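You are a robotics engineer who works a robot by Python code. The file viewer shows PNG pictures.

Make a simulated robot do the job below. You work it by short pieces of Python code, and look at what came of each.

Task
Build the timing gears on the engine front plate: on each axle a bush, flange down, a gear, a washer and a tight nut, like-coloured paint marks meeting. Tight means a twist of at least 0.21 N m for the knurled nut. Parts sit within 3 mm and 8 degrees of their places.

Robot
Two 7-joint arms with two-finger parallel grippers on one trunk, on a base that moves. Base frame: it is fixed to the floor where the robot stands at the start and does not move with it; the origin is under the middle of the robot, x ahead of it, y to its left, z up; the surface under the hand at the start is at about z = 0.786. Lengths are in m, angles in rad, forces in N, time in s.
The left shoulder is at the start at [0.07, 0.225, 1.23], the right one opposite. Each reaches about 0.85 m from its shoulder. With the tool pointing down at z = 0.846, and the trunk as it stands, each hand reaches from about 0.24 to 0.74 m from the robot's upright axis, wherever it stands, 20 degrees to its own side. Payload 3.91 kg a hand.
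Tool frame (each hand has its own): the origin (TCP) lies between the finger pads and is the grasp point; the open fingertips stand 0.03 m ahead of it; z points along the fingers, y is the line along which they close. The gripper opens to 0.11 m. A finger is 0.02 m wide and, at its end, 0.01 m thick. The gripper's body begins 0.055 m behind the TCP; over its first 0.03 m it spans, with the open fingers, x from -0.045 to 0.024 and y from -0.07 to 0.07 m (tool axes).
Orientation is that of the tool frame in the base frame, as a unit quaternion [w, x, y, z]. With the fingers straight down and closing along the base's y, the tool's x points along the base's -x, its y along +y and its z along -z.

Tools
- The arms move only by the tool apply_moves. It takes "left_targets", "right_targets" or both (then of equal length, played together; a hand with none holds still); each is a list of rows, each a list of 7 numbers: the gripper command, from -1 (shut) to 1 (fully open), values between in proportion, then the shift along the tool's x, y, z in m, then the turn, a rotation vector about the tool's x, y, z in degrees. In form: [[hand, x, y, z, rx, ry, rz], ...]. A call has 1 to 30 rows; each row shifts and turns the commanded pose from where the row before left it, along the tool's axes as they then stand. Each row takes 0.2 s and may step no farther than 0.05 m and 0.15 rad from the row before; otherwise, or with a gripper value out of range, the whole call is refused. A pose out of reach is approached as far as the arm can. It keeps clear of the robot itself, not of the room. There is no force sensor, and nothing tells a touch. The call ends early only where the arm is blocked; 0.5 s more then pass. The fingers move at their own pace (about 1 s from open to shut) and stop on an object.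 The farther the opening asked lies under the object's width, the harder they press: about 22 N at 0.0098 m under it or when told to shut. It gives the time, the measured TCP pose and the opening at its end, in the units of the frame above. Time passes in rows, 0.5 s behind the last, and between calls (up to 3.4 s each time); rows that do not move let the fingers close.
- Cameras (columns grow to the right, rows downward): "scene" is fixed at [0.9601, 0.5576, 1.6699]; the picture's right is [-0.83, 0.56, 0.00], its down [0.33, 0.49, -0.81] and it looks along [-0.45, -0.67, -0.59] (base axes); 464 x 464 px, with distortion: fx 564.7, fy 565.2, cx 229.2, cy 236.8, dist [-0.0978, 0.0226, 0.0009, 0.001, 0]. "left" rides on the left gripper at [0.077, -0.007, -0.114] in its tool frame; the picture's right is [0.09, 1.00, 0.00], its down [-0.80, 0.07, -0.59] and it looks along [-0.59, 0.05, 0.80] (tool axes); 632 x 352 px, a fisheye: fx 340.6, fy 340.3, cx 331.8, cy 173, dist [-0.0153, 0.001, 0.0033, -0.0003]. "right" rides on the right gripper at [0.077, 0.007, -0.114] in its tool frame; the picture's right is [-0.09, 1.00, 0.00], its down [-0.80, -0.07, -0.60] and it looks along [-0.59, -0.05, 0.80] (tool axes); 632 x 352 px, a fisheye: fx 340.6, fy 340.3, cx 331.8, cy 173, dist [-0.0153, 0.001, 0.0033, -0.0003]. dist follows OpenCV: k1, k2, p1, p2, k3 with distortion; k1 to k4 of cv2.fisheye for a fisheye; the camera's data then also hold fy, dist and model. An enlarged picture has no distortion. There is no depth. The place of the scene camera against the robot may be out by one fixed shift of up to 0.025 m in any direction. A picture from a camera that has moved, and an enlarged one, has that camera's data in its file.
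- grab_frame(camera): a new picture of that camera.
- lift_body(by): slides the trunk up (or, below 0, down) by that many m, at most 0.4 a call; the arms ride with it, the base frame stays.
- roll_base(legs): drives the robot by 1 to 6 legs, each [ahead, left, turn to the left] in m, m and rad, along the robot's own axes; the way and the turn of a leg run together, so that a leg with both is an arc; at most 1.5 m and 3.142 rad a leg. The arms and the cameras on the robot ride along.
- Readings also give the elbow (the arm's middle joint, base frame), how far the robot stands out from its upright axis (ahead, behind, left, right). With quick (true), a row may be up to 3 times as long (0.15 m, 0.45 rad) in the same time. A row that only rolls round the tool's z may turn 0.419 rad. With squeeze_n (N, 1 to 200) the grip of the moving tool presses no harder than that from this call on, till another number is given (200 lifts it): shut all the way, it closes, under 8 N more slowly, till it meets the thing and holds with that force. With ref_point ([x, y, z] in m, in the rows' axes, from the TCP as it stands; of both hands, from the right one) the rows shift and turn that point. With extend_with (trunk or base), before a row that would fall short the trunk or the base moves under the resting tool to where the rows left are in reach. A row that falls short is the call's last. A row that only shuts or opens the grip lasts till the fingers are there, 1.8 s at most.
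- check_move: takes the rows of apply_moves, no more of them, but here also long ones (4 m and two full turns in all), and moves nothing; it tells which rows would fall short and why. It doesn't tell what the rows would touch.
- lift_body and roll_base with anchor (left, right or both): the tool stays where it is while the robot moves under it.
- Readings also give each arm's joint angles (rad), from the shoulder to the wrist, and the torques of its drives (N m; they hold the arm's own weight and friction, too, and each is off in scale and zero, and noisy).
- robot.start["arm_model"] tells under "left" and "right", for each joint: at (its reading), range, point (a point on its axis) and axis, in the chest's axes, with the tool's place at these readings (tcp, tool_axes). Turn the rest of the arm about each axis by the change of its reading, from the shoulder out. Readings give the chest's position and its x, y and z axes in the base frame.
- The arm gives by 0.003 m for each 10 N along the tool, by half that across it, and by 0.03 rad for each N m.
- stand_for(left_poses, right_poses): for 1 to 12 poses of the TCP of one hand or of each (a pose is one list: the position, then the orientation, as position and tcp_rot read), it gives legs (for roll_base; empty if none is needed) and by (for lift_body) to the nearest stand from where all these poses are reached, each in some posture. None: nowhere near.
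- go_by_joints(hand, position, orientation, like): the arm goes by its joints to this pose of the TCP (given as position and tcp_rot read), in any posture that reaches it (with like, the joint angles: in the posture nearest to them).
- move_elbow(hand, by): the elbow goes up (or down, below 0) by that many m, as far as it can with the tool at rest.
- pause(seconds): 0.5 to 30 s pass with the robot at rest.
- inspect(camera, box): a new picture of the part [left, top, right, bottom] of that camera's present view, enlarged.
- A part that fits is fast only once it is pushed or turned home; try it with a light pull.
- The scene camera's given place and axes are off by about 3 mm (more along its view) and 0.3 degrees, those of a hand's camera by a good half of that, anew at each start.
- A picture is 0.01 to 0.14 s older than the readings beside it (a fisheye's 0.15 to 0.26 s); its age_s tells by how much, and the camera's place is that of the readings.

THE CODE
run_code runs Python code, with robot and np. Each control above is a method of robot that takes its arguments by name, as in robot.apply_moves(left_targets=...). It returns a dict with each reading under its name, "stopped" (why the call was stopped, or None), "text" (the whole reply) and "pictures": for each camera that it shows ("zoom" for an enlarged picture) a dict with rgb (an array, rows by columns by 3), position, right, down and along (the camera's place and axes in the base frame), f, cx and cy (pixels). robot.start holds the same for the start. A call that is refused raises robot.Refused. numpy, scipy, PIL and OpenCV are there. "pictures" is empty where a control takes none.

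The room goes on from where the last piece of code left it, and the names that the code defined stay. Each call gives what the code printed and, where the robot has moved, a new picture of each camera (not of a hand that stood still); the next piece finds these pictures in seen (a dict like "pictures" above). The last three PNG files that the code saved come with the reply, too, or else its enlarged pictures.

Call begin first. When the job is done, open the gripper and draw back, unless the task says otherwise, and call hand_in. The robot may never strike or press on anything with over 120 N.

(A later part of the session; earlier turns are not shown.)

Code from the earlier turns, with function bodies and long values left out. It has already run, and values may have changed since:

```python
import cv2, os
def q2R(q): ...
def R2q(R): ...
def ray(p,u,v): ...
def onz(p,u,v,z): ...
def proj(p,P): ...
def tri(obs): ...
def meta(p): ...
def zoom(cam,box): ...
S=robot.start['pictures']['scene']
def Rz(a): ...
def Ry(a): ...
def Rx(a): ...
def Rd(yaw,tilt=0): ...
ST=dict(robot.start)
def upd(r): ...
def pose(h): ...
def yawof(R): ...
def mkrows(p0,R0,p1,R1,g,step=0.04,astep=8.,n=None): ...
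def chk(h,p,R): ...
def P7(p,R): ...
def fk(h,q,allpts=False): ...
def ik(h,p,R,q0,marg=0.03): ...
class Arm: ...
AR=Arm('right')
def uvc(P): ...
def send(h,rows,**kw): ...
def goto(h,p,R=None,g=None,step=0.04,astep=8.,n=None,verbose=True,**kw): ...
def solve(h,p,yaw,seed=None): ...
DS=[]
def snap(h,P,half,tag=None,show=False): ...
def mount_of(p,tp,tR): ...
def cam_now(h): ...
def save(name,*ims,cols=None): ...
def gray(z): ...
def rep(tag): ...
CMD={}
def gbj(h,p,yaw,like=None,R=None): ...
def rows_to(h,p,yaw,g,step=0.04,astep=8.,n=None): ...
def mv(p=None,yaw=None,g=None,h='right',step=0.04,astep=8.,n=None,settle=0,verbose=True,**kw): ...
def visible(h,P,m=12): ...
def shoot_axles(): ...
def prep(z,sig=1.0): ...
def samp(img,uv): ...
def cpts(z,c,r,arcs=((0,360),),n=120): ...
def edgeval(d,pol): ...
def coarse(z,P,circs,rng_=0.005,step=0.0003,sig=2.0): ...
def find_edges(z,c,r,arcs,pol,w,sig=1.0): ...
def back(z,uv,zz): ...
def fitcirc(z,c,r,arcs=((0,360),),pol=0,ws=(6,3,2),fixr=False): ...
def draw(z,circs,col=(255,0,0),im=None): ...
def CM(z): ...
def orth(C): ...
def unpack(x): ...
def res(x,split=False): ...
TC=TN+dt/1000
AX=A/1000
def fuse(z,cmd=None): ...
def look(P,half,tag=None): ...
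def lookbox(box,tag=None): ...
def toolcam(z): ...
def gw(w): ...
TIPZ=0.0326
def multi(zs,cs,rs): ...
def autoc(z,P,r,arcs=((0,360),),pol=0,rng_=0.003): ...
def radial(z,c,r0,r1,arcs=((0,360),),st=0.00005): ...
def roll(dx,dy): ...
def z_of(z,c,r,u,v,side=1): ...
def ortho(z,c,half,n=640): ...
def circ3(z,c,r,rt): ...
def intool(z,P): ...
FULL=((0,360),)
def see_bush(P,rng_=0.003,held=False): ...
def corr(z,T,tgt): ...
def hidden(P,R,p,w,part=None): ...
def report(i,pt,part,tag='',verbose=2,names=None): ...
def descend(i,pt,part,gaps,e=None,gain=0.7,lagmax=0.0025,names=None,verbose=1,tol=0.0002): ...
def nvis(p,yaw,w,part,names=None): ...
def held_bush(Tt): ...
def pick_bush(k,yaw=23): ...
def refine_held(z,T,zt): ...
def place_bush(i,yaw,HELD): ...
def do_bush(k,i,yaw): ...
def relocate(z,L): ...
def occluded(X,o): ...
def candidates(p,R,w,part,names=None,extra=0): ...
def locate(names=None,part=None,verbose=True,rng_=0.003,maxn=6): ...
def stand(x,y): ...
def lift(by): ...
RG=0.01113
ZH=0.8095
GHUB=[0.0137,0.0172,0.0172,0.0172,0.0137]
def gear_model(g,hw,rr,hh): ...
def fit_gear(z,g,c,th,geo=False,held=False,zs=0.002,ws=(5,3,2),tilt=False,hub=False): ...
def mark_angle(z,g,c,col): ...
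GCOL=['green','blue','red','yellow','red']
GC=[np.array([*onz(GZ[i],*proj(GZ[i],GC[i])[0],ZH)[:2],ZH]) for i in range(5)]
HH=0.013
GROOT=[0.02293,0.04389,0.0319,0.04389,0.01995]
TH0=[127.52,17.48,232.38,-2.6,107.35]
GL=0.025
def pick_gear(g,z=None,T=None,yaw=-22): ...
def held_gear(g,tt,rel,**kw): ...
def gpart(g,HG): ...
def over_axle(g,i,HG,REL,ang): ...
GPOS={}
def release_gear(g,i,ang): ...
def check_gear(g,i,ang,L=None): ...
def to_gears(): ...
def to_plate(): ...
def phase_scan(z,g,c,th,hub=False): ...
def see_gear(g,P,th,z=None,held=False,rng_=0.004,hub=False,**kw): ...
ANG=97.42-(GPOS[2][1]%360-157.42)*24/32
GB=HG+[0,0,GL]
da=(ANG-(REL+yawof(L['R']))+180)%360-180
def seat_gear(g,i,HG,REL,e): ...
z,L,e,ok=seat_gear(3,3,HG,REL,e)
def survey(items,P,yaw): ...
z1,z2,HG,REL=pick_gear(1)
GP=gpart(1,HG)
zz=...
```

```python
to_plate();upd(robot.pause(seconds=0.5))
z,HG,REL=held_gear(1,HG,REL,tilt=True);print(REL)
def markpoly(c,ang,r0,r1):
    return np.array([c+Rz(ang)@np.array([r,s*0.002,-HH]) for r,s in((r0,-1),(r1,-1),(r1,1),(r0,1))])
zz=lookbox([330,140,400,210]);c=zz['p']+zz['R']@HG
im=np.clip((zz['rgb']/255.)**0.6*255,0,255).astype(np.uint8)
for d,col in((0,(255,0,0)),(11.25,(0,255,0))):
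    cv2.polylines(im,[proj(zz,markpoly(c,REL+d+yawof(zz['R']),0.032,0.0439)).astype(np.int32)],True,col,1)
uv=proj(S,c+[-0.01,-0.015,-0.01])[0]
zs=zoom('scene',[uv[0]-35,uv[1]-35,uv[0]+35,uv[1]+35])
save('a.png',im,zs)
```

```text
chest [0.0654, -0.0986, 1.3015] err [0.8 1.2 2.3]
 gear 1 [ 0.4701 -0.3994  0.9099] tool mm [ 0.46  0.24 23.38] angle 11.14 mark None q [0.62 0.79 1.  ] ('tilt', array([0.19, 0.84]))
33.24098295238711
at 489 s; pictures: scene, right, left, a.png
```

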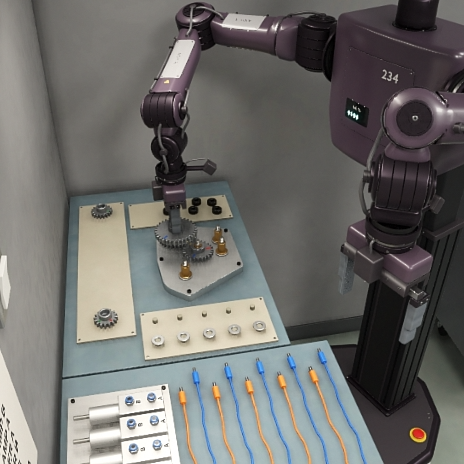

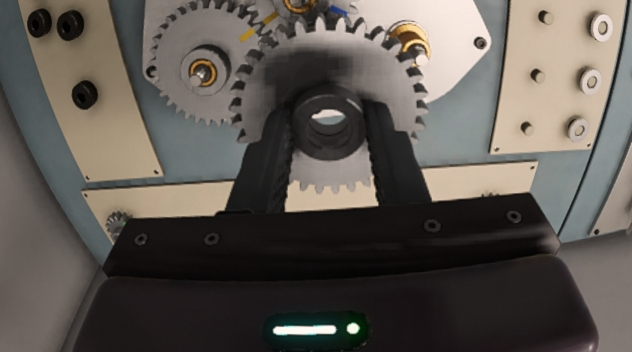

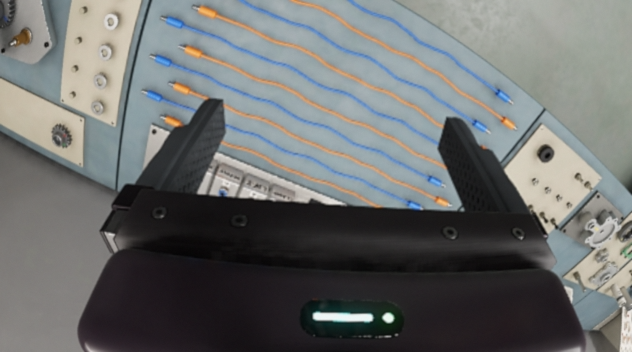

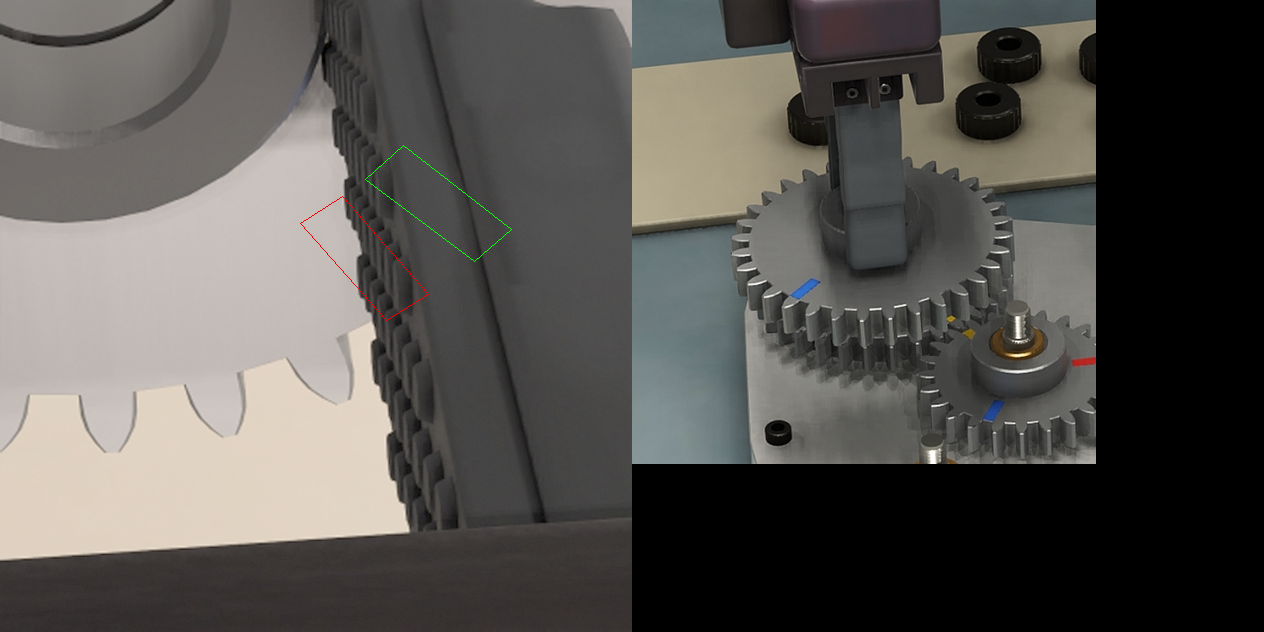

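```python
a=onz(zs,815-632,282,c[2]-HH);b=onz(zs,797-632,297,c[2]-HH);o=onz(zs,872-632,241,c[2]-HH)
print('mark direction',np.degrees(np.arctan2(*(b-a)[1::-1])),np.degrees(np.arctan2(*(b-o)[1::-1])))
REL=REL+11.25
def hidden(P,R,p,w,part=None):
    X=R.T@(np.array(P)-p);d=X-TC
    for zz in np.arange(-0.055,min(TIPZ,X[2]),0.003):
        q=TC+d*(zz-TC[2])/d[2];th=0.011 if zz>0.005 else 0.022
        if abs(q[0])<0.011 and w/2-0.001<abs(q[1])<w/2+th: return True
    q=TC+d*(-0.055-TC[2])/d[2]
    if q[0]<0.027 and abs(q[1])<0.075: return True
    if part:
        for pt in part:
            r,z0,z1=pt[:3];ri=pt[3] if len(pt)>3 else -1
            if z0>=X[2]: continue
            for zz in np.linspace(z0,min(z1,X[2]),4):
                q=TC+d*(zz-TC[2])/d[2]
                if ri<np.hypot(q[0],q[1])<r+0.0015: return True
    return False
def gpart(g,HG): return [(GHUB[g]+0.0007,HG[2],HG[2]+HH,0.0098),(GROOT[g]+0.0062,HG[2]+HH,HG[2]+GL,0.0098)]
GP=gpart(1,HG)
for zz in (0.905,0.89,0.883,0.87,0.858): print([c[1] for c in candidates(np.array([*AX[4],zz]),Rd(217.41-REL),0.035,GP)])
ANG=217.41
z,HG,REL,L,e=over_axle(1,4,HG,REL,ANG)
z,HG,REL=held_gear(1,HG,REL,tilt=True);print(z['x'][4:6])
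save('a.png',z['ov']);save('b.png',*L['ims'])
```

```text
mark direction 24.253383277927526 20.956621667625516
['s3', 't3']
['s3', 't3']
['t4', 's3', 't3']
['t4', 's3']
['t4', 's2', 's3']
 gear 1 [ 0.4807 -0.3422  0.886 ] tool mm [ 0.52  0.2  23.4 ] angle 217.47 mark None q [0.82 0.96 0.88] 
  feats ['s3'] of 2 res [0. 0.] x [-0.97 -0.5   0.06 -0.09  0.14 -0.04]
over part - axle tip mm [-0.62 -0.45 14.03] | true-cmd [-0.66 -0.5   2.05] n 1 rms 0.00 tilt [0.2 0.6 0.7] 496.1
gear angle 217.46731190599755 wanted 217.41 elbow v -0.38057544718425684 [1.677, 0.904, -2.143, 1.902, -1.084, -0.093, -0.487]
 gear 1 [ 0.4807 -0.3422  0.8861] tool mm [ 0.48  0.21 23.37] angle 217.37 mark None q [0.85 0.89 1.  ] ('tilt', array([ 0.13, -0.68]))
[ 0.1261 -0.6841]
at 496 s; pictures: scene, right, a.png, b.png
```

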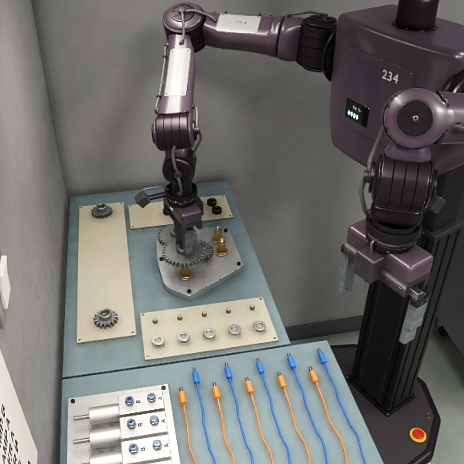

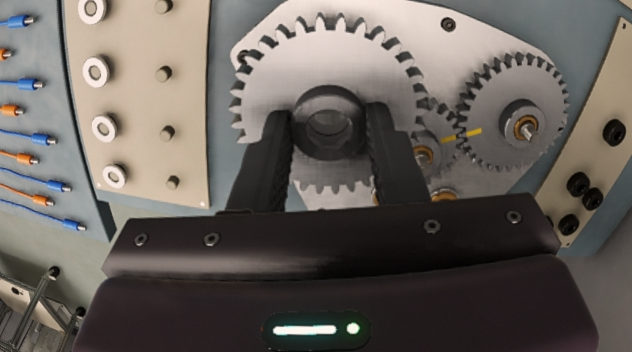

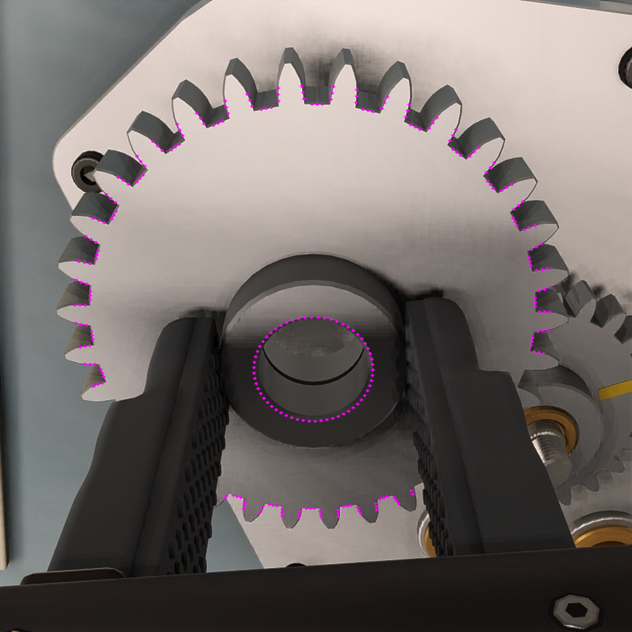

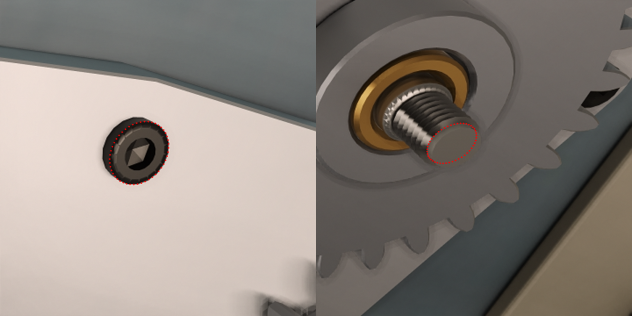

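```python
def seat_gear(g,i,HG,REL,e,off=np.zeros(3)):
    GB=HG+[0,0,GL]+off;GP=gpart(g,HG)
    L,e,ok=descend(i,GB,GP,[-0.0145,-0.018],e,gain=0.5,lagmax=0.002)
    if ok: L,e,ok=descend(i,GB,GP,[-0.023,-0.027],e,gain=0.3,tol=0.0006,lagmax=0.002)
    z,H2,R2=held_gear(g,HG,REL);print(ok,'angle',(R2+yawof(L['R']))%360)
    if ok and abs(H2[2]-HG[2])<0.002: L,e,ok=descend(i,GB,GP,[-0.030,-0.033,-0.037,-0.0413],e,gain=0.3,tol=0.0006,lagmax=0.002)
    else: ok=False
    z,H2,R2=held_gear(g,HG,REL);print(ok,'angle',(R2+yawof(L['R']))%360,'slip',((H2-HG)*1000).round(2))
    return z,L,e,ok and abs(H2[2]-HG[2])<0.002
off=np.array([0.0003,0,0]);GB=HG+[0,0,GL]+off;GP=gpart(1,HG)
L,e,ok=descend(4,GB,GP,[0.004,-0.002,-0.007,-0.011],e,gain=0.6,verbose=2)
assert ok and np.abs(e[:2]).max()<0.001
z,L,e,ok=seat_gear(1,4,HG,REL,e,off)
if ok: z2=release_gear(1,4,217.41);save('a.png',z['ov'],z2['ov'])
else: save('a.png',z['ov'])
```

```text
feats ['s3'] of 2 res [0. 0.] x [-0.79 -0.02  0.03 -0.01  0.11 -0.05]
gap 4.0 part - axle tip mm [0.78 0.32 5.3 ] | true-cmd [0.15 0.04 3.32] n 1 rms 0.00 tilt [0.3 1.2 0.1] 497.5
  feats ['s3'] of 2 res [0. 0.] x [-0.71 -1.03  0.08 -0.15  0.11  0.01]
gap -2.0 part - axle tip mm [-0.35 -1.28 -3.9 ] | true-cmd [-0.53 -1.37  1.41] n 1 rms 0.00 tilt [0.3 0.8 1.6] 498.9
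  feats ['s3'] of 2 res [0.01 0.01] x [-1.31 -1.33  0.12 -0.19  0.18 -0.01]
gap -7.0 part - axle tip mm [ 0.3  -0.31 -5.44] | true-cmd [-0.09 -1.13  2.97] n 1 rms 0.01 tilt [-0.6  0.7  0.6] 499.9
  feats ['s3'] of 2 res [-0.  0.] x [ 0.52 -0.12 -0.02 -0.01 -0.07  0.04]
gap -11.0 part - axle tip mm [ -0.29   0.97 -11.11] | true-cmd [-0.48 -0.09  2.86] n 1 rms 0.00 tilt [0.5 1.1 0.5] 501.4
gap -14.5 part - axle tip mm [ -0.71   0.5  -14.37] | true-cmd [-1.04 -0.06  2.99] n 1 rms 0.00 tilt [0.2 1.2 0.2] 502.3
gap -18.0 part - axle tip mm [  0.05   0.37 -17.45] | true-cmd [-0.64  0.09  3.54] n 2 rms 0.06 tilt [-0.5  1.2  0.1] 503.6
gap -23.0 part - axle tip mm [  0.39  -0.27 -23.77] | true-cmd [-0.36 -0.54  2.76] n 2 rms 0.05 tilt [-0.7  0.  -0.3] 505.0
gap -27.0 part - axle tip mm [  0.92  -0.41 -27.  ] | true-cmd [ 0.28 -0.65  2.76] n 2 rms 0.04 tilt [-1.2  2.1  0.4] 506.5
 gear 1 [ 0.4815 -0.3425  0.8443] tool mm [ 0.51  0.2  23.39] angle 217.48 mark None q [0.85 0.96 0.96] 
True angle 217.44055903632463
gap -30.0 part - axle tip mm [  1.07   0.01 -29.8 ] | true-cmd [ 0.66 -0.22  2.97] n 2 rms 0.01 tilt [-1.4  1.3 -0.1] 507.5
gap -33.0 part - axle tip mm [  0.04   0.14 -33.06] | true-cmd [-0.07 -0.11  2.9 ] n 2 rms 0.06 tilt [-1.   0.7  0.7] 508.7
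gap -37.0 part - axle tip mm [  0.15   0.25 -36.88] | true-cmd [ 0.1  -0.04  3.02] n 2 rms 0.05 tilt [-0.2  2.1  0.3] 509.8
gap -41.3 part - axle tip mm [  0.08   0.52 -41.07] | true-cmd [-0.01  0.24  3.25] n 2 rms 0.01 tilt [-0.4  1.1  0.1] 510.9
 gear 1 [ 0.4804 -0.3409  0.8311] tool mm [ 0.53  0.2  23.4 ] angle 217.45 mark None q [0.82 0.96 0.99] 
True angle 217.43117627345617 slip [ 0.05 -0.02  0.03]
  feats ['t4', 's2', 's3'] of 4 res [-0.02 -0.05  0.01 -0.01  0.01  0.06] x [ 0.38 -0.58  0.99 -0.54  0.22 -0.17]
 gear 1 [ 0.4804 -0.3419  0.8306] tool mm [ 0.98 -0.84 73.63] angle 217.46 mark -142.45 q [0.98 0.89 0.97] ('tilt', array([0.12, 0.2 ]))
 on axle 4 offset mm [-0.01  0.32 27.74] angle 217.46 nominal 217.41
at 516 s; pictures: scene, right, a.png
```

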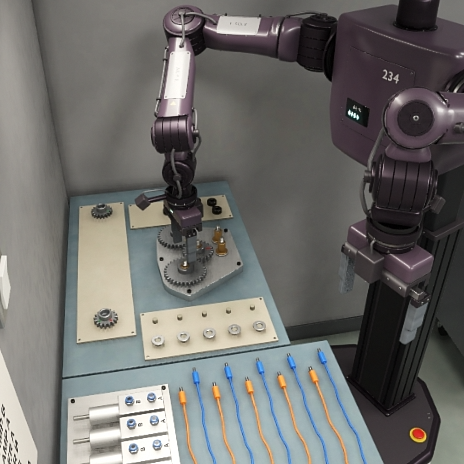

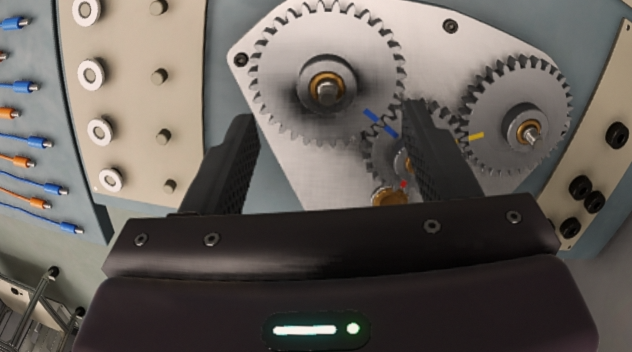

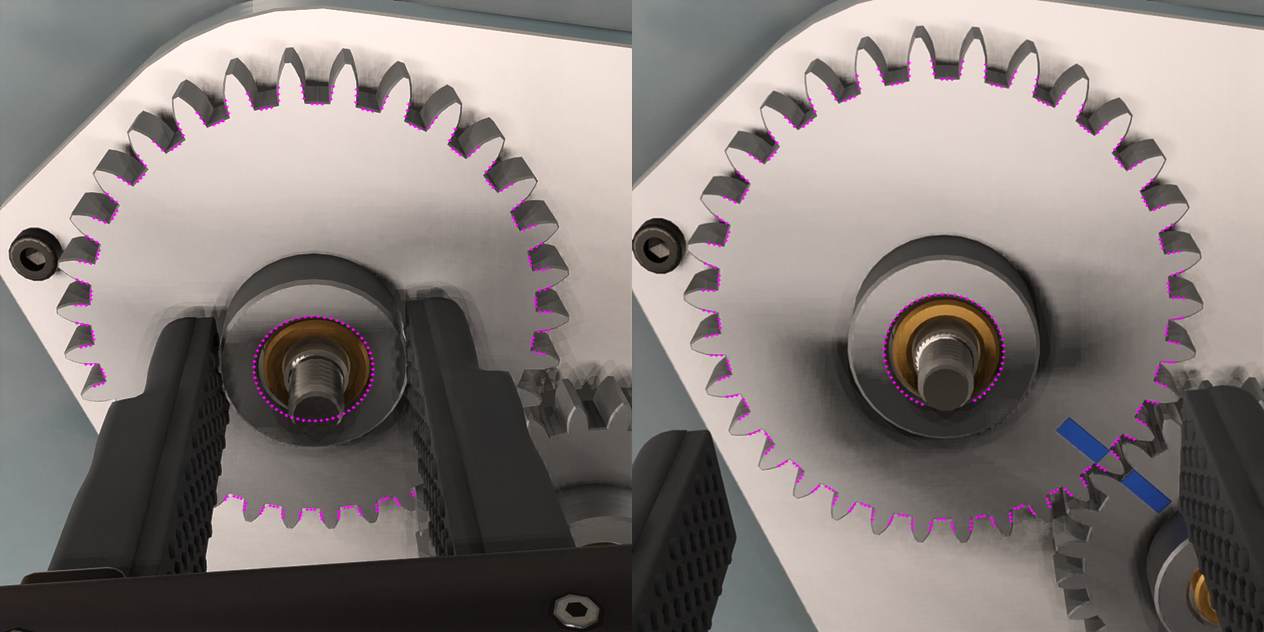

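```python
zz=survey([(2,2,157.42)],[*AX[2],0.915],60)
to_gears();mv(CMD['right'][0]+[0,0,0.01],verbose=False);lift(-0.015)
print(chk('right',[GC[4][0],GC[4][1],0.83],Rd(-22))['text'],chk('right',[GC[4][0],GC[4][1],0.915],Rd(-22))['text'])
z1,z2,HG,REL=pick_gear(4);print(HG,REL,uvc(ST['right_elbow']))
held_gear(4,HG,REL,tilt=True)
save('a.png',zz[0]['ov'],z1['ov'],z2['ov'])
GP=gpart(4,HG)
for zz in (0.905,0.88,0.858): print([c[1] for c in candidates(np.array([*AX[1],zz]),Rd(-22.58-REL),0.028,GP)])
```

```text
feats ['t2', 't1', 's3'] of 4 res [ 0.06 -0.04 -0.06  0.02 -0.    0.02] x [-0.1  -0.13 -0.45 -0.31 -0.02 -0.51]
 gear 2 [ 0.4146 -0.3923  0.8309] tool mm [-2.15  0.38 86.88] angle 156.92 mark 157.19 q [1.   0.92 0.89] ('tilt', array([0.07, 0.06]))
 on axle 2 offset mm [ 0.54  0.62 28.04] angle 156.92 nominal 157.42
chest [0.0632, -0.098, 1.2352] err [-0.4 -0.2  3.8]
chest [0.0634, -0.0973, 1.2191] err [-0.7 -1.6  2.4]
every row is in reach every row is in reach
 gear 4 [ 0.6945 -0.3238  0.8106] tool mm [ 3.1  -3.38 51.34] angle 115.93 mark None q [0.17 0.14 0.11] 
right cmd [ 0.6942 -0.3234  0.8329] yaw -22.0 err mm [-2.5 -0.9  6.7] rot [-0.67  0.13  0.1 ] w 0.0476 t 533.5
 gear 4 [ 0.6906 -0.3273  0.8104] tool mm [ 0.91 -3.38 29.67] angle 107.21 mark None q [0.13 0.14 0.2 ] 
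right cmd [ 0.6926 -0.3256  0.8277] yaw -22.0 err mm [-1.1  1.2 11.5] rot [-1.03  0.08 -0.01] w 0.047 t 534.4
 gear 4 [ 0.6863 -0.3263  0.8112] tool mm [ 4.53 -3.68 28.57] angle 114.64 mark None q [0.22 0.14 0.15] 
right cmd [ 0.6886 -0.3271  0.8232] yaw -22.0 err mm [ 3.2  3.1 17.4] rot [-1.1  -0.25  0.1 ] w 0.0464 t 535.5
 gear 4 [ 0.6825 -0.3305  0.8105] tool mm [ 6.19 -8.31 29.72] angle 101.16 mark None q [0.23 0.24 0.25] 
right cmd [ 0.6824 -0.3312  0.818 ] yaw -22.0 err mm [ 2.8  4.8 21.1] rot [-1.46 -0.3   0.21] w 0.0458 t 536.5
 gear 4 [ 0.679  -0.3288  0.8095] tool mm [ 5.74 -4.18 30.08] angle 101.13 mark None q [0.35 0.19 0.25] 
right cmd [ 0.6775 -0.3327  0.8125] yaw -22.0 err mm [ 4.5  4.2 25.4] rot [-1.97 -0.55  0.21] w 0.0459 t 537.5
right cmd [ 0.6775 -0.3327  0.8125] yaw -22.0 err mm [ 2.8 -1.4 27. ] rot [-1.97 -0.55  0.32] w 0.0333 t 538.5
right cmd [ 0.6775 -0.3327  0.8125] yaw -22.0 err mm [-0.5 -9.7 26.7] rot [-1.84  0.12 -0.26] w 0.0001 t 539.8
Traceback (most recent call last):
  File "code52", line 5, in <module>
    z1,z2,HG,REL=pick_gear(4);print(HG,REL,uvc(ST['right_elbow']))
                 ~~~~~~~~~^^^
  File "code40", line 17, in pick_gear
    assert 2*GHUB[g]-0.003<ST['right_gripper_width']<2*GHUB[g]+0.003
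           ^^^^^^^^^^^^^^^^^^^^^^^^^^^^^^^^^^^^^^^^^^^^^^^^^^^^^^^^^
AssertionError
at 540 s; pictures: scene, right, left, 1492_zoom.png, 1495_zoom.png, 1498_zoom.png
```

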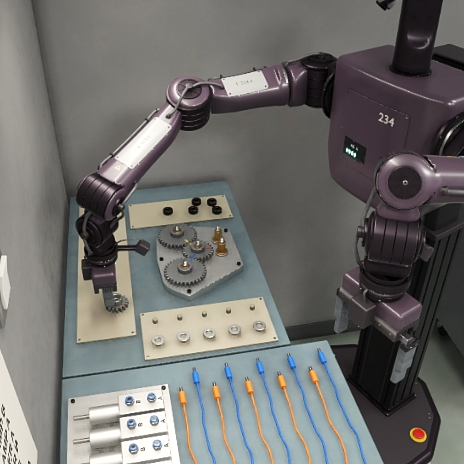

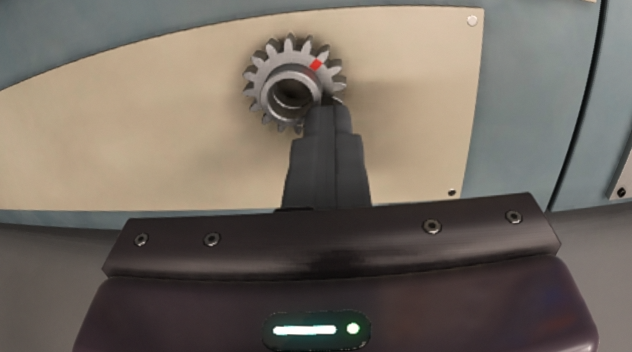

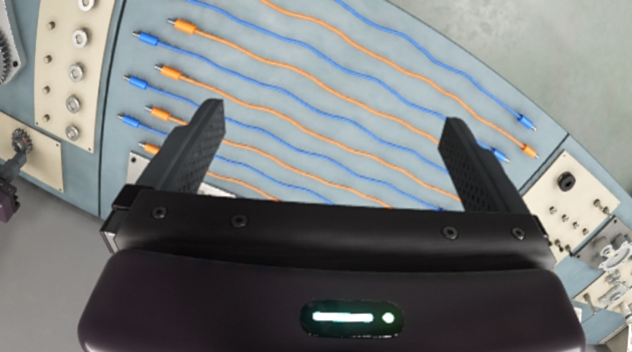

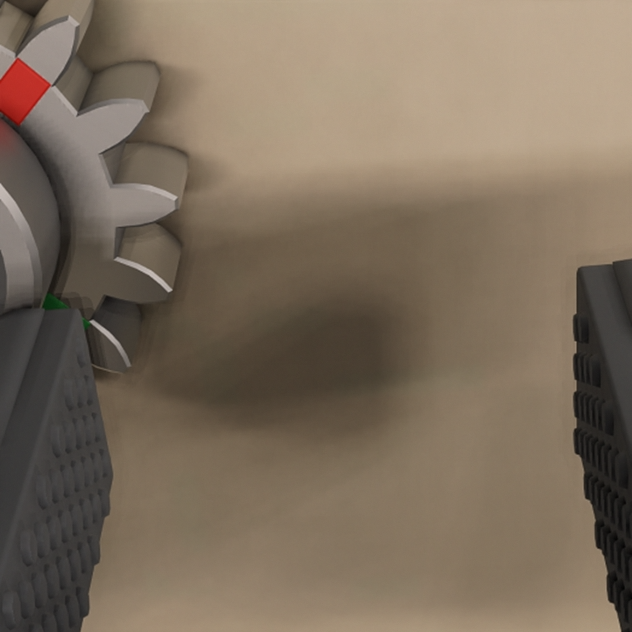

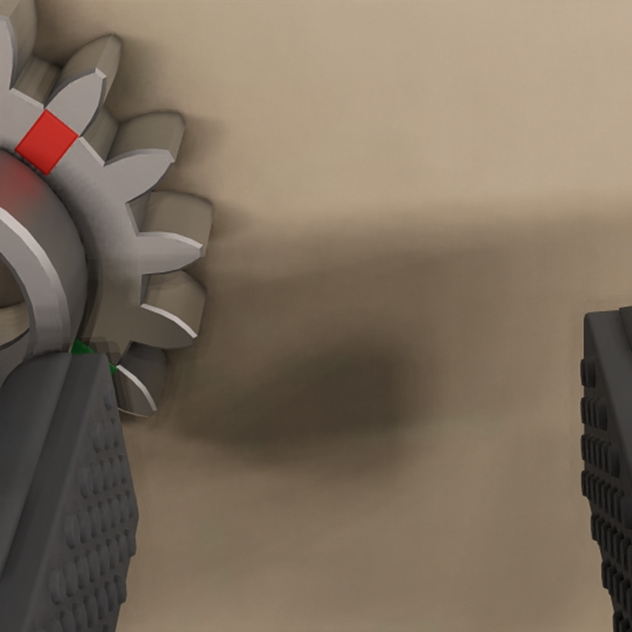

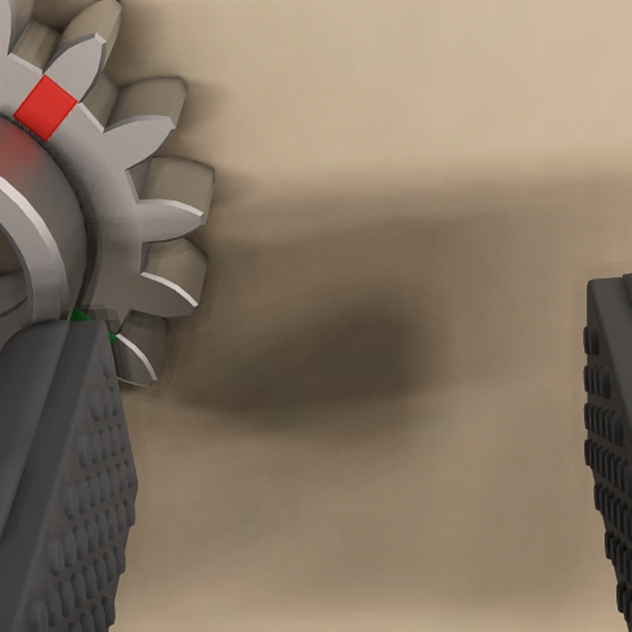

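```python
print(ST['right_joint torques'],ST['right_joint angles'])
p,R=pose('right')
mv([CMD['right'][0][0],CMD['right'][0][1]-0.004,p[2]-0.004],step=0.012,verbose=False)
mv([CMD['right'][0][0],CMD['right'][0][1],0.885],step=0.012,settle=0.5)
print(ST['right_joint torques'])
ims=[d['rgb'] for d in DS[-6:]]
for d in DS[-6:]: print(d['cmd'],d['p'],d['yaw'],d['w'])
save('a.png',*ims)
```

```text
[-4.87, -8.95, 2.55, 6.43, 3.73, 2.62, 0.14] [1.531, 0.358, -2.026, 0.826, -1.208, 0.26, 2.489]
right cmd [ 0.6775 -0.3367  0.885 ] yaw -22.0 err mm [-3.1 -0.1  3.6] rot [-0.02 -0.11  0.1 ] w 0.0001 t 542.7
[20.45, 0.26, 5.61, -1.94, -0.13, -0.12, -0.02]
[ 0.414  -0.3929  0.915 ] [ 0.4138 -0.3946  0.9178] 60 0.1097
[ 0.6984 -0.3214  0.86  ] [ 0.6988 -0.3217  0.862 ] -22 0.0476
[ 0.6942 -0.3234  0.8329] [ 0.6928 -0.3241  0.84  ] -22 0.0476
[ 0.6926 -0.3256  0.8277] [ 0.6919 -0.3241  0.8398] -22 0.047
[ 0.6886 -0.3271  0.8232] [ 0.6912 -0.3245  0.8402] -22 0.0464
[ 0.6824 -0.3312  0.818 ] [ 0.6857 -0.3263  0.8395] -22 0.0458
at 543 s; pictures: scene, right, left, a.png
```

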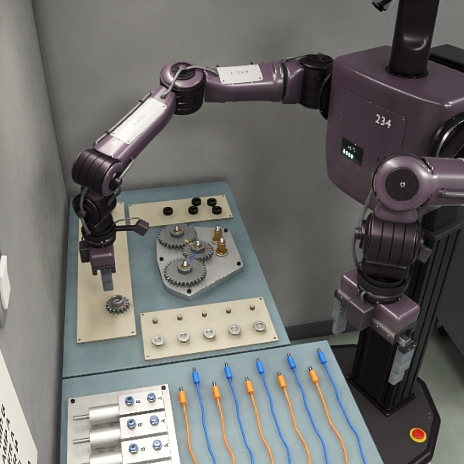

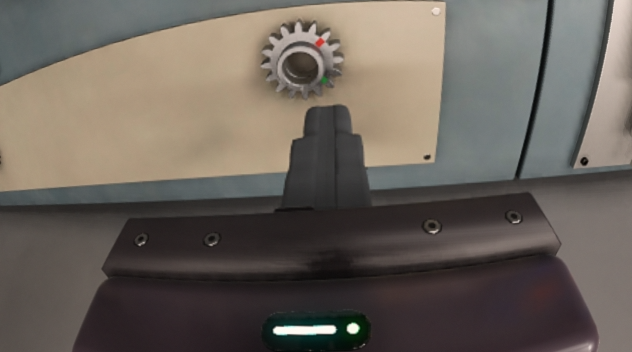

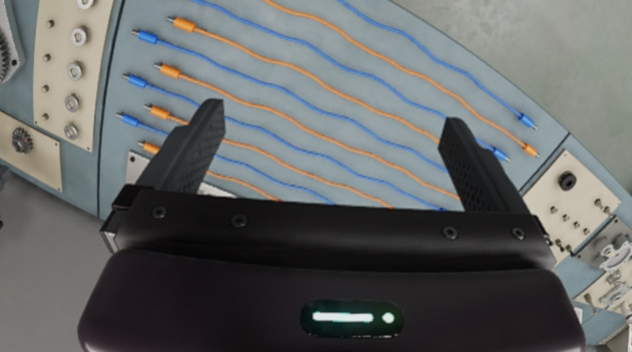

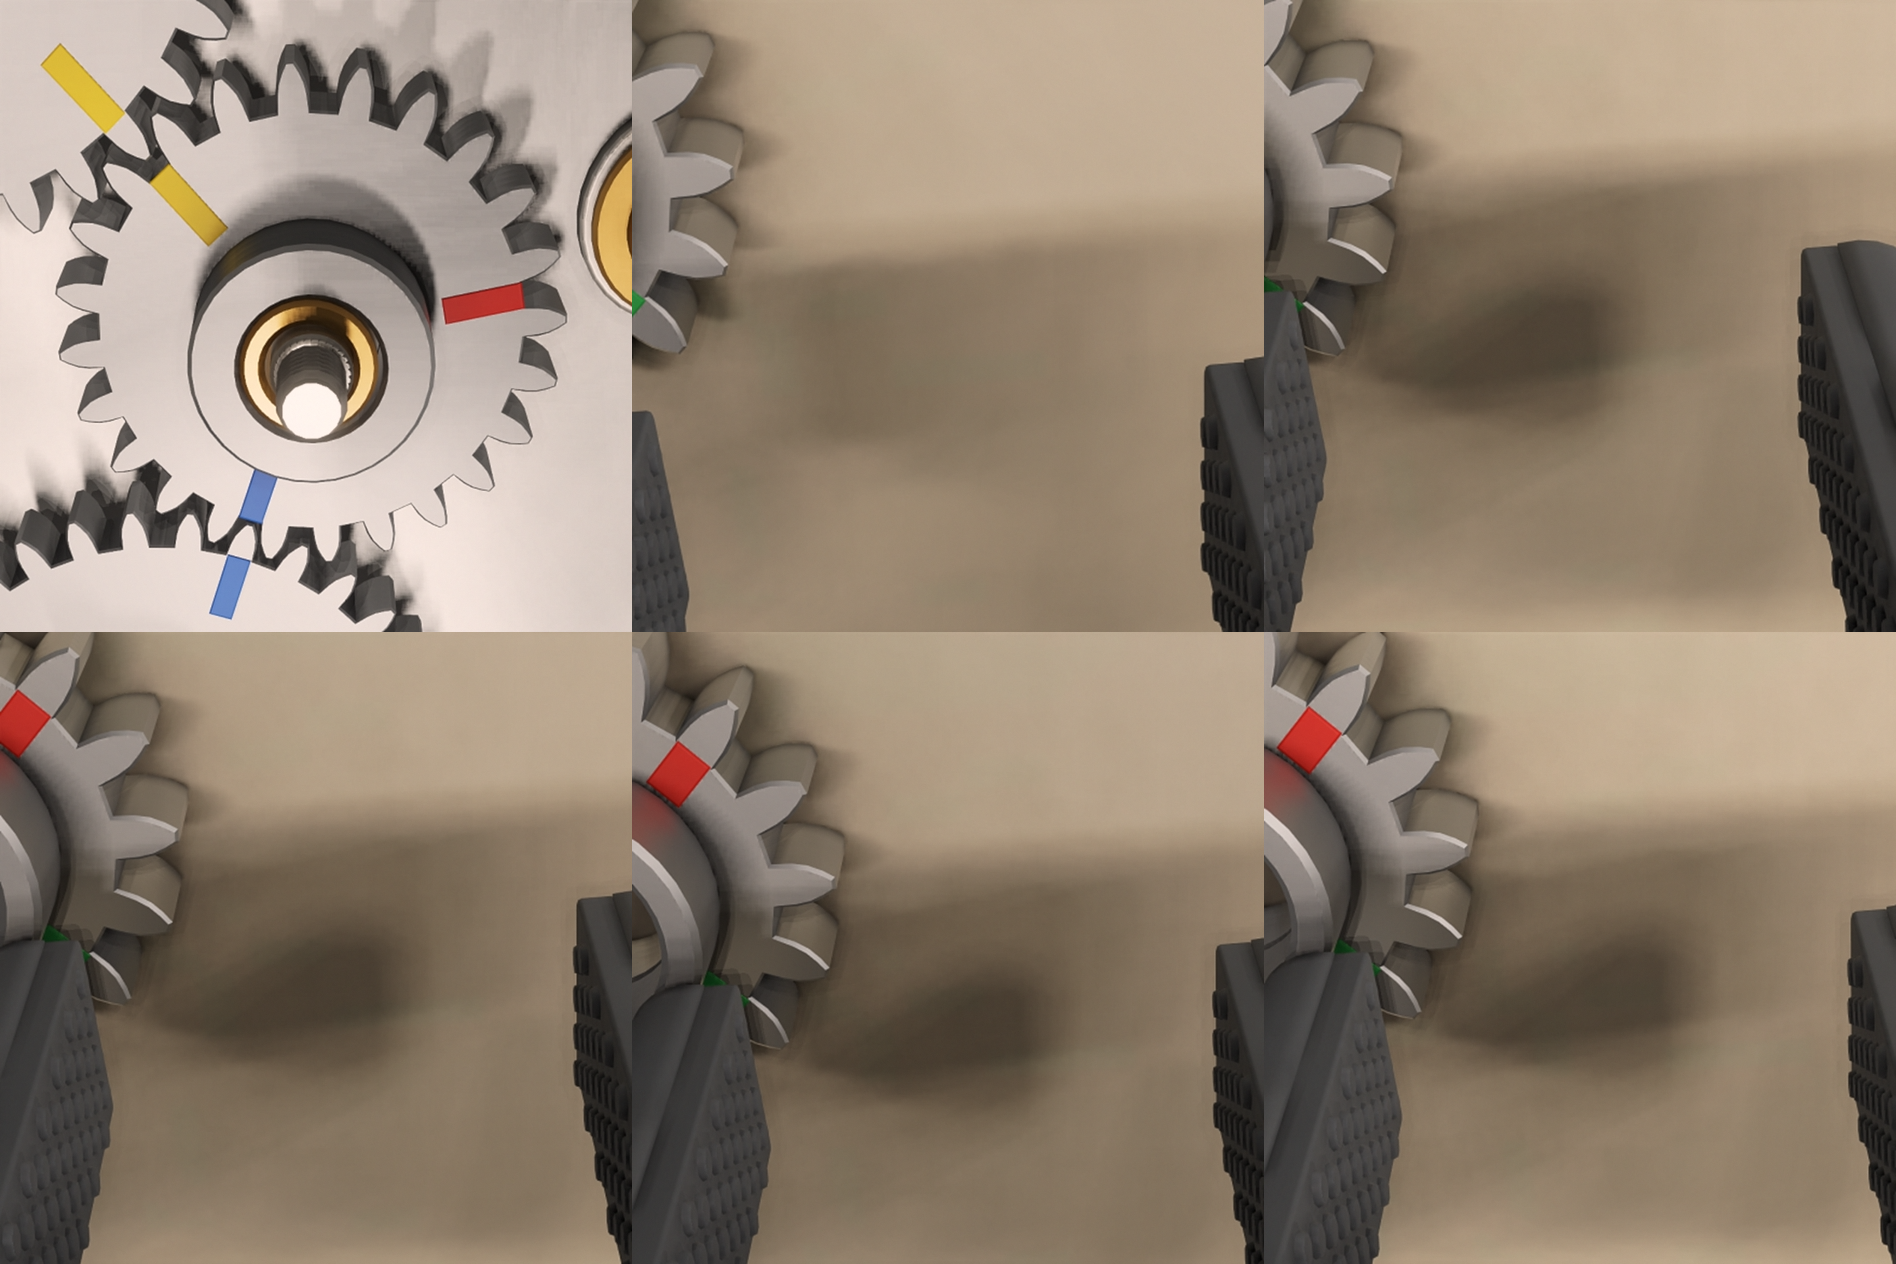

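```python
q=np.array([1.531,0.358,-2.026,0.826,-1.208,0.26,2.489]);dtau=np.array([-4.87,-8.95,2.55,6.43,3.73,2.62,0.14])-np.array([20.45,0.26,5.61,-1.94,-0.13,-0.12,-0.02])
p_,R_,A_,P_=AR.fk(q[None]);J=np.cross(A_[0],p_[0]+R_[0]@[0,0,0.03]-P_[0])
print('force estimate N',np.linalg.lstsq(J,dtau,rcond=None)[0])
_mv=mv
def mv(p=None,yaw=None,g=None,h='right',guard=0.0075,**kw):
    r=_mv(p,yaw,g,h,**kw)
    lag=pose(h)[0]-CMD[h][0]
    if lag[2]>guard:
        _mv(CMD[h][0]+[0,0,lag[2]+0.004],h=h,step=0.01);raise RuntimeError('lag %s'%lag)
    return r
_see_gear=see_gear
def see_gear(g,P,th,z=None,held=False,rng_=0.004,hub=False,**kw):
    P=np.array(P,float)
    if z is None: z=look(P-[0,0,HH],GROOT[g]+0.012)
    arcs=((-70,70),(110,250)) if held else FULL
    c,_=coarse(z,P,[(0,RG,((-100,100),) if hub else FULL,0),(0,GHUB[g],arcs,0)],rng_,0.0002,1.5)
    ma=mark_angle(z,g,c,GCOL[g])
    if ma is not None and abs((ma-th+180)%360-180)<25: th=th+(ma-th+180)%360-180
    th=phase_scan(z,g,c,th)
    x,q=fit_gear(z,g,c,th,hub=hub,**kw)
    T=x[:3]/1000
    print(' gear',g,T,'tool mm',(intool(z,T)*1000).round(2),'angle %.2f'%x[3],'mark',None if ma is None else round(ma,2),'q',np.round(q,2),('tilt',x[4:6].round(2)) if kw.get('tilt') else '')
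    if q[0]<0.4 or q[1]<0.55 or q[2]<0.5 or (ma is None and not held) or (ma is not None and abs((ma-x[3]+180)%360-180)>3):
        save('bad.png',z['ov']);raise RuntimeError('bad gear fit')
    return z,T,x
mv(g=gw(0.08),settle=0.5,verbose=False)
z=lookbox([240,10,370,130]);
f=robot.grab_frame(camera='right')['pictures']['right'];f['tp'],f['tR']=pose('right');fuse(f)
G4=onz(f,300,67,ZH);print(G4,'moved by',G4-GC[4])
z,T,x=see_gear(4,G4,107.35,tilt=True)
zs=zoom('scene',[60,180,290,370])
save('a.png',z['ov'],zs)
```

```text
force estimate N [  5.4508  15.3008 -50.5262]
[ 0.6553 -0.3468  0.8095] moved by [-0.043  -0.0254  0.    ]
 gear 4 [ 0.6567 -0.3474  0.8097] tool mm [ 13.08 -15.7   78.13] angle 111.81 mark 111.82 q [1.   0.89 0.85] ('tilt', array([-0.04, -0.13]))
at 544 s; pictures: scene, right, a.png
```

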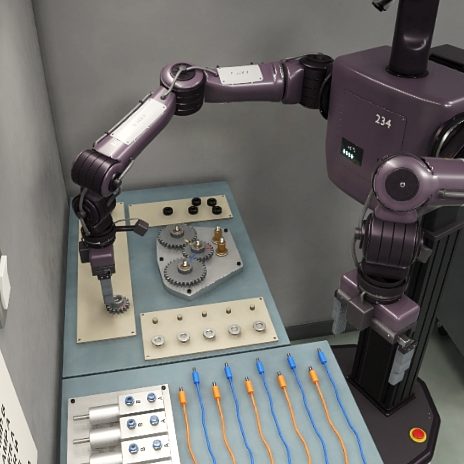

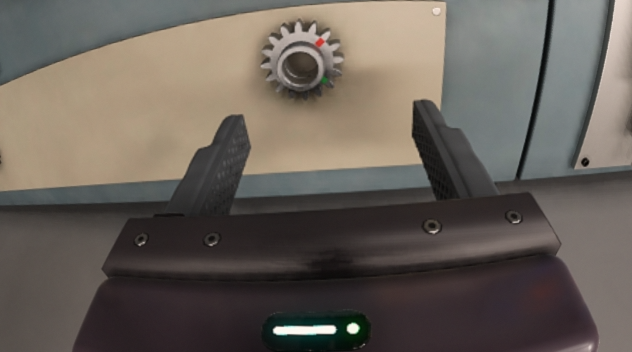

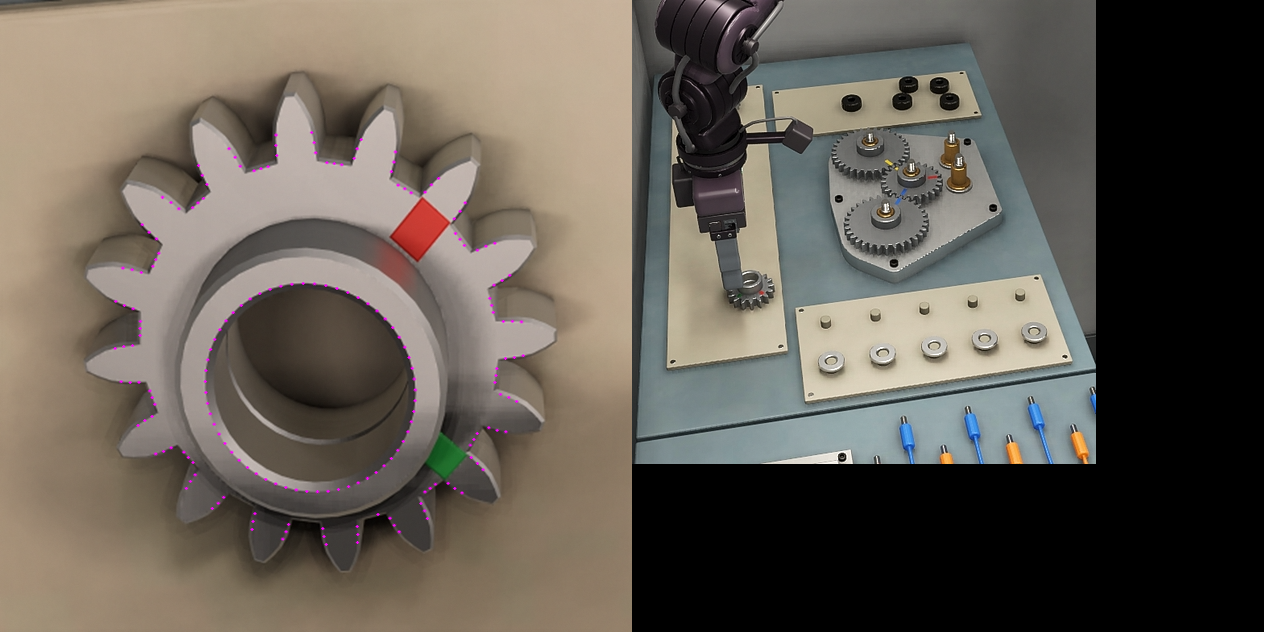

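```python
GC[4]=np.array([T[0],T[1],ZH]);TH0[4]=111.81
z1,z2,HG,REL=pick_gear(4);print(HG,REL,uvc(ST['right_elbow']))
held_gear(4,HG,REL,tilt=True)
save('a.png',z1['ov'],z2['ov'])
GP=gpart(4,HG)
for zz in (0.905,0.88,0.858): print([c[1] for c in candidates(np.array([*AX[1],zz]),Rd(-22.58-REL),0.028,GP)])
```

```text
gear 4 [ 0.6574 -0.3474  0.809 ] tool mm [-1.38  0.16 53.26] angle 111.66 mark 110.88 q [0.95 0.8  1.  ] 
 gear 4 [ 0.6575 -0.3474  0.8097] tool mm [ 0.18  0.87 24.38] angle 111.65 mark 111.51 q [0.95 0.82 0.86] 
 gear 4 [ 0.6572 -0.3474  0.8099] tool mm [ 0.37 -0.17 23.28] angle 111.76 mark 111.65 q [0.9  0.86 0.85] 
 gear 4 [ 0.6578 -0.3477  0.8096] tool mm [ 0.14  0.74 22.41] angle 111.76 mark 111.36 q [0.85 0.88 0.88] 
right cmd [ 0.6577 -0.3474  0.8287] yaw -22.0 err mm [ 0.9 -0.3  3.6] rot [0.25 0.07 0.1 ] w 0.028 t 553.9
 gear 4 [ 0.6578 -0.348   0.8094] tool mm [ 0.14  0.23 22.8 ] angle 111.87 mark 111.67 q [0.78 0.97 0.94] 
 gear 4 [ 0.6551 -0.3463  0.8952] tool mm [ 0.14  0.28 22.62] angle 111.85 mark 111.9 q [0.57 0.97 0.94] 
[0.0001 0.0003 0.0226] 133.7027108154931 [ 0.5399 -0.2814  1.2442]
 gear 4 [ 0.6553 -0.3465  0.8951] tool mm [-0.09  0.18 22.77] angle 112.16 mark 112.29 q [0.78 0.94 0.94] ('tilt', array([1.35, 1.28]))
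['t2', 's1', 't3']
['t1', 't2', 's1', 't3']
['t1', 't2', 's1', 't3']
at 557 s; pictures: scene, right, a.png
```

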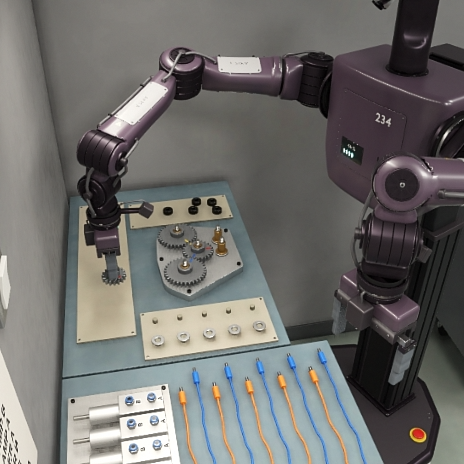

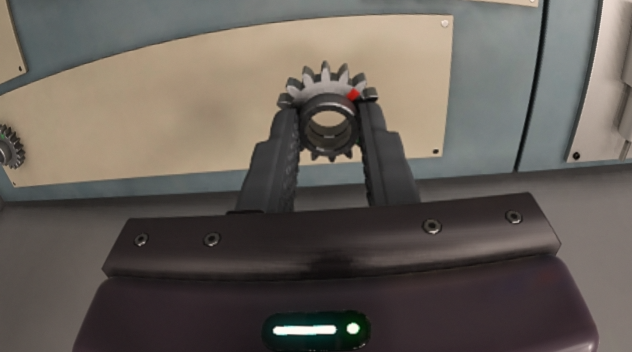

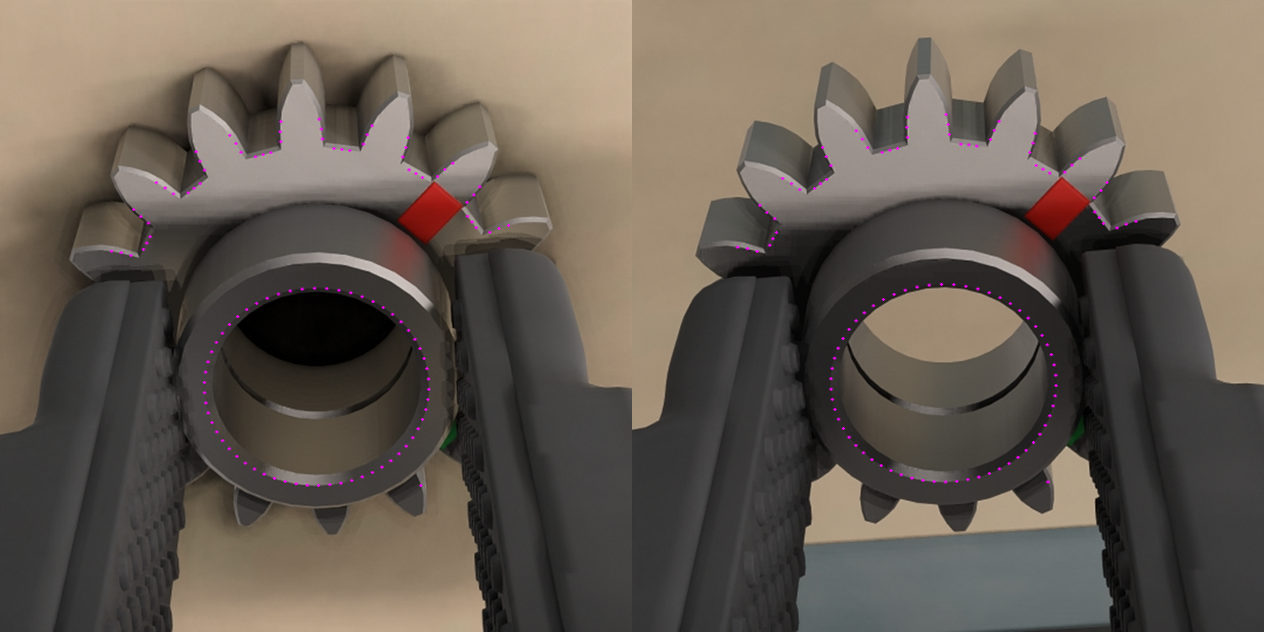

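```python
_report=report
def report(i,pt,part,tag='',verbose=2,names=None):
    L,e=_report(i,pt,part,tag,verbose,names)
    d=L['p']-pose('right')[0]
    if np.linalg.norm(d)>0.0045 or L['rms']>0.3: raise RuntimeError('doubtful localisation %s'%d)
    return L,e
def mesh_angle(cA,thA,NA,cB,NB):
    phi=np.degrees(np.arctan2(cB[1]-cA[1],cB[0]-cA[0]))
    return phi+180-((thA-phi+180)%360-180)*NA/NB
mv([0.50,-0.41,0.915],step=0.03,verbose=False);lift(0.085);mv([0.47,-0.40,0.93],verbose=False)
q,e_=solve('right',[*AX[1],0.9],200,ST['right_joint angles']);print('elbow v',uvc(AR.fk(q[None])[3][0,3]+ST['chest position'])[1])
ANG=mesh_angle(GPOS[2][0],GPOS[2][1],24,AX[1],16);print(ANG)
ANG=ANG-0.6
z,HG,REL,L,e=over_axle(4,1,HG,REL,ANG)
zi=check_gear(2,2,157.4,L)
GB=HG+[0,0,GL];GP=gpart(4,HG)
da=(ANG-(REL+yawof(L['R']))+180)%360-180
mv(yaw=CMD['right'][2]+da,verbose=False)
L,e,ok=descend(1,GB,GP,[0.004,-0.002,-0.007,-0.011],e,gain=0.6,verbose=2)
z,HG,REL=held_gear(4,HG,REL);print(ok,(REL+yawof(L['R']))%360,ANG)
save('a.png',z['ov'],zi['ov']);save('b.png',*L['ims'])
```

```text
chest [0.0648, -0.0971, 1.3006] err [-2.3 -1.   3.9]
elbow v -0.4624282586236632
340.0410792412111
 gear 4 [ 0.3573 -0.3715  0.8862] tool mm [ 0.1   0.26 22.74] angle -20.40 mark -20.73 q [0.97 0.97 1.  ] 
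  feats ['t2', 's1', 't3', 'd1'] of 4 res [-0.02 -0.03  0.05 -0.05  0.01 -0.02 -0.04  0.11] x [-0.07  0.25  0.15  0.2   0.38  1.25]
over part - axle tip mm [-1.75 -1.33 14.34] | true-cmd [-1.53 -1.29  2.45] n 4 rms 0.05 tilt [-0.9  3.5  0.9] 569.6
gear angle 339.67063426743823 wanted 339.44107924121107 elbow v -0.4677166746704275 [1.646, 1.269, -2.187, 2.279, -1.126, -0.326, -1.087]
 gear 2 [ 0.4144 -0.3926  0.8305] tool mm [42.49 44.26 78.49] angle 156.92 mark 156.71 q [1.   0.74 0.71] ('tilt', array([ 0.05, -0.02]))
 on axle 2 offset mm [ 0.36  0.37 27.59] angle 156.92 nominal 157.4
  feats ['t2', 's1', 't3'] of 3 res [-0.02 -0.02  0.04  0.02 -0.02 -0.01] x [ 0.11  0.35 -0.12  0.15  0.33  1.62]
gap 4.0 part - axle tip mm [-0.83  0.5   4.72] | true-cmd [-1.66 -0.28  3.18] n 3 rms 0.02 tilt [-0.6  3.6  4.6] 571.4
  feats ['t2', 's1', 't3'] of 3 res [-0.02  0.02  0.03 -0.02 -0.01  0.  ] x [0.06 0.18 1.07 0.15 0.38 0.33]
gap -2.0 part - axle tip mm [ 0.13  0.21 -2.68] | true-cmd [-1.15 -0.22  2.49] n 3 rms 0.02 tilt [-1.6  4.6  4.7] 572.8
  feats ['t2', 's1', 't3'] of 3 res [-0.01 -0.02  0.01  0.01  0.    0.01] x [ 0.43  0.47  0.04 -0.1   0.03  0.32]
gap -7.0 part - axle tip mm [-0.23  0.38 -6.36] | true-cmd [-1.53  0.02  3.13] n 3 rms 0.01 tilt [-0.4  4.2  4.6] 573.9
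  feats ['t2', 's1', 't3'] of 3 res [-0.02 -0.01  0.01  0.02  0.02 -0.01] x [ 0.46 -0.17 -0.66  0.02 -0.06  0.19]
gap -11.0 part - axle tip mm [  0.5   -0.46 -11.24] | true-cmd [-0.98 -0.6   2.89] n 3 rms 0.02 tilt [-0.4  3.5  4.7] 575.3
 gear 4 [ 0.359  -0.3703  0.8615] tool mm [ 0.11  0.26 22.73] angle -20.30 mark -20.57 q [1.   0.95 1.  ] 
True 339.7088484994572 339.44107924121107
at 575 s; pictures: scene, right, left, a.png, b.png
```

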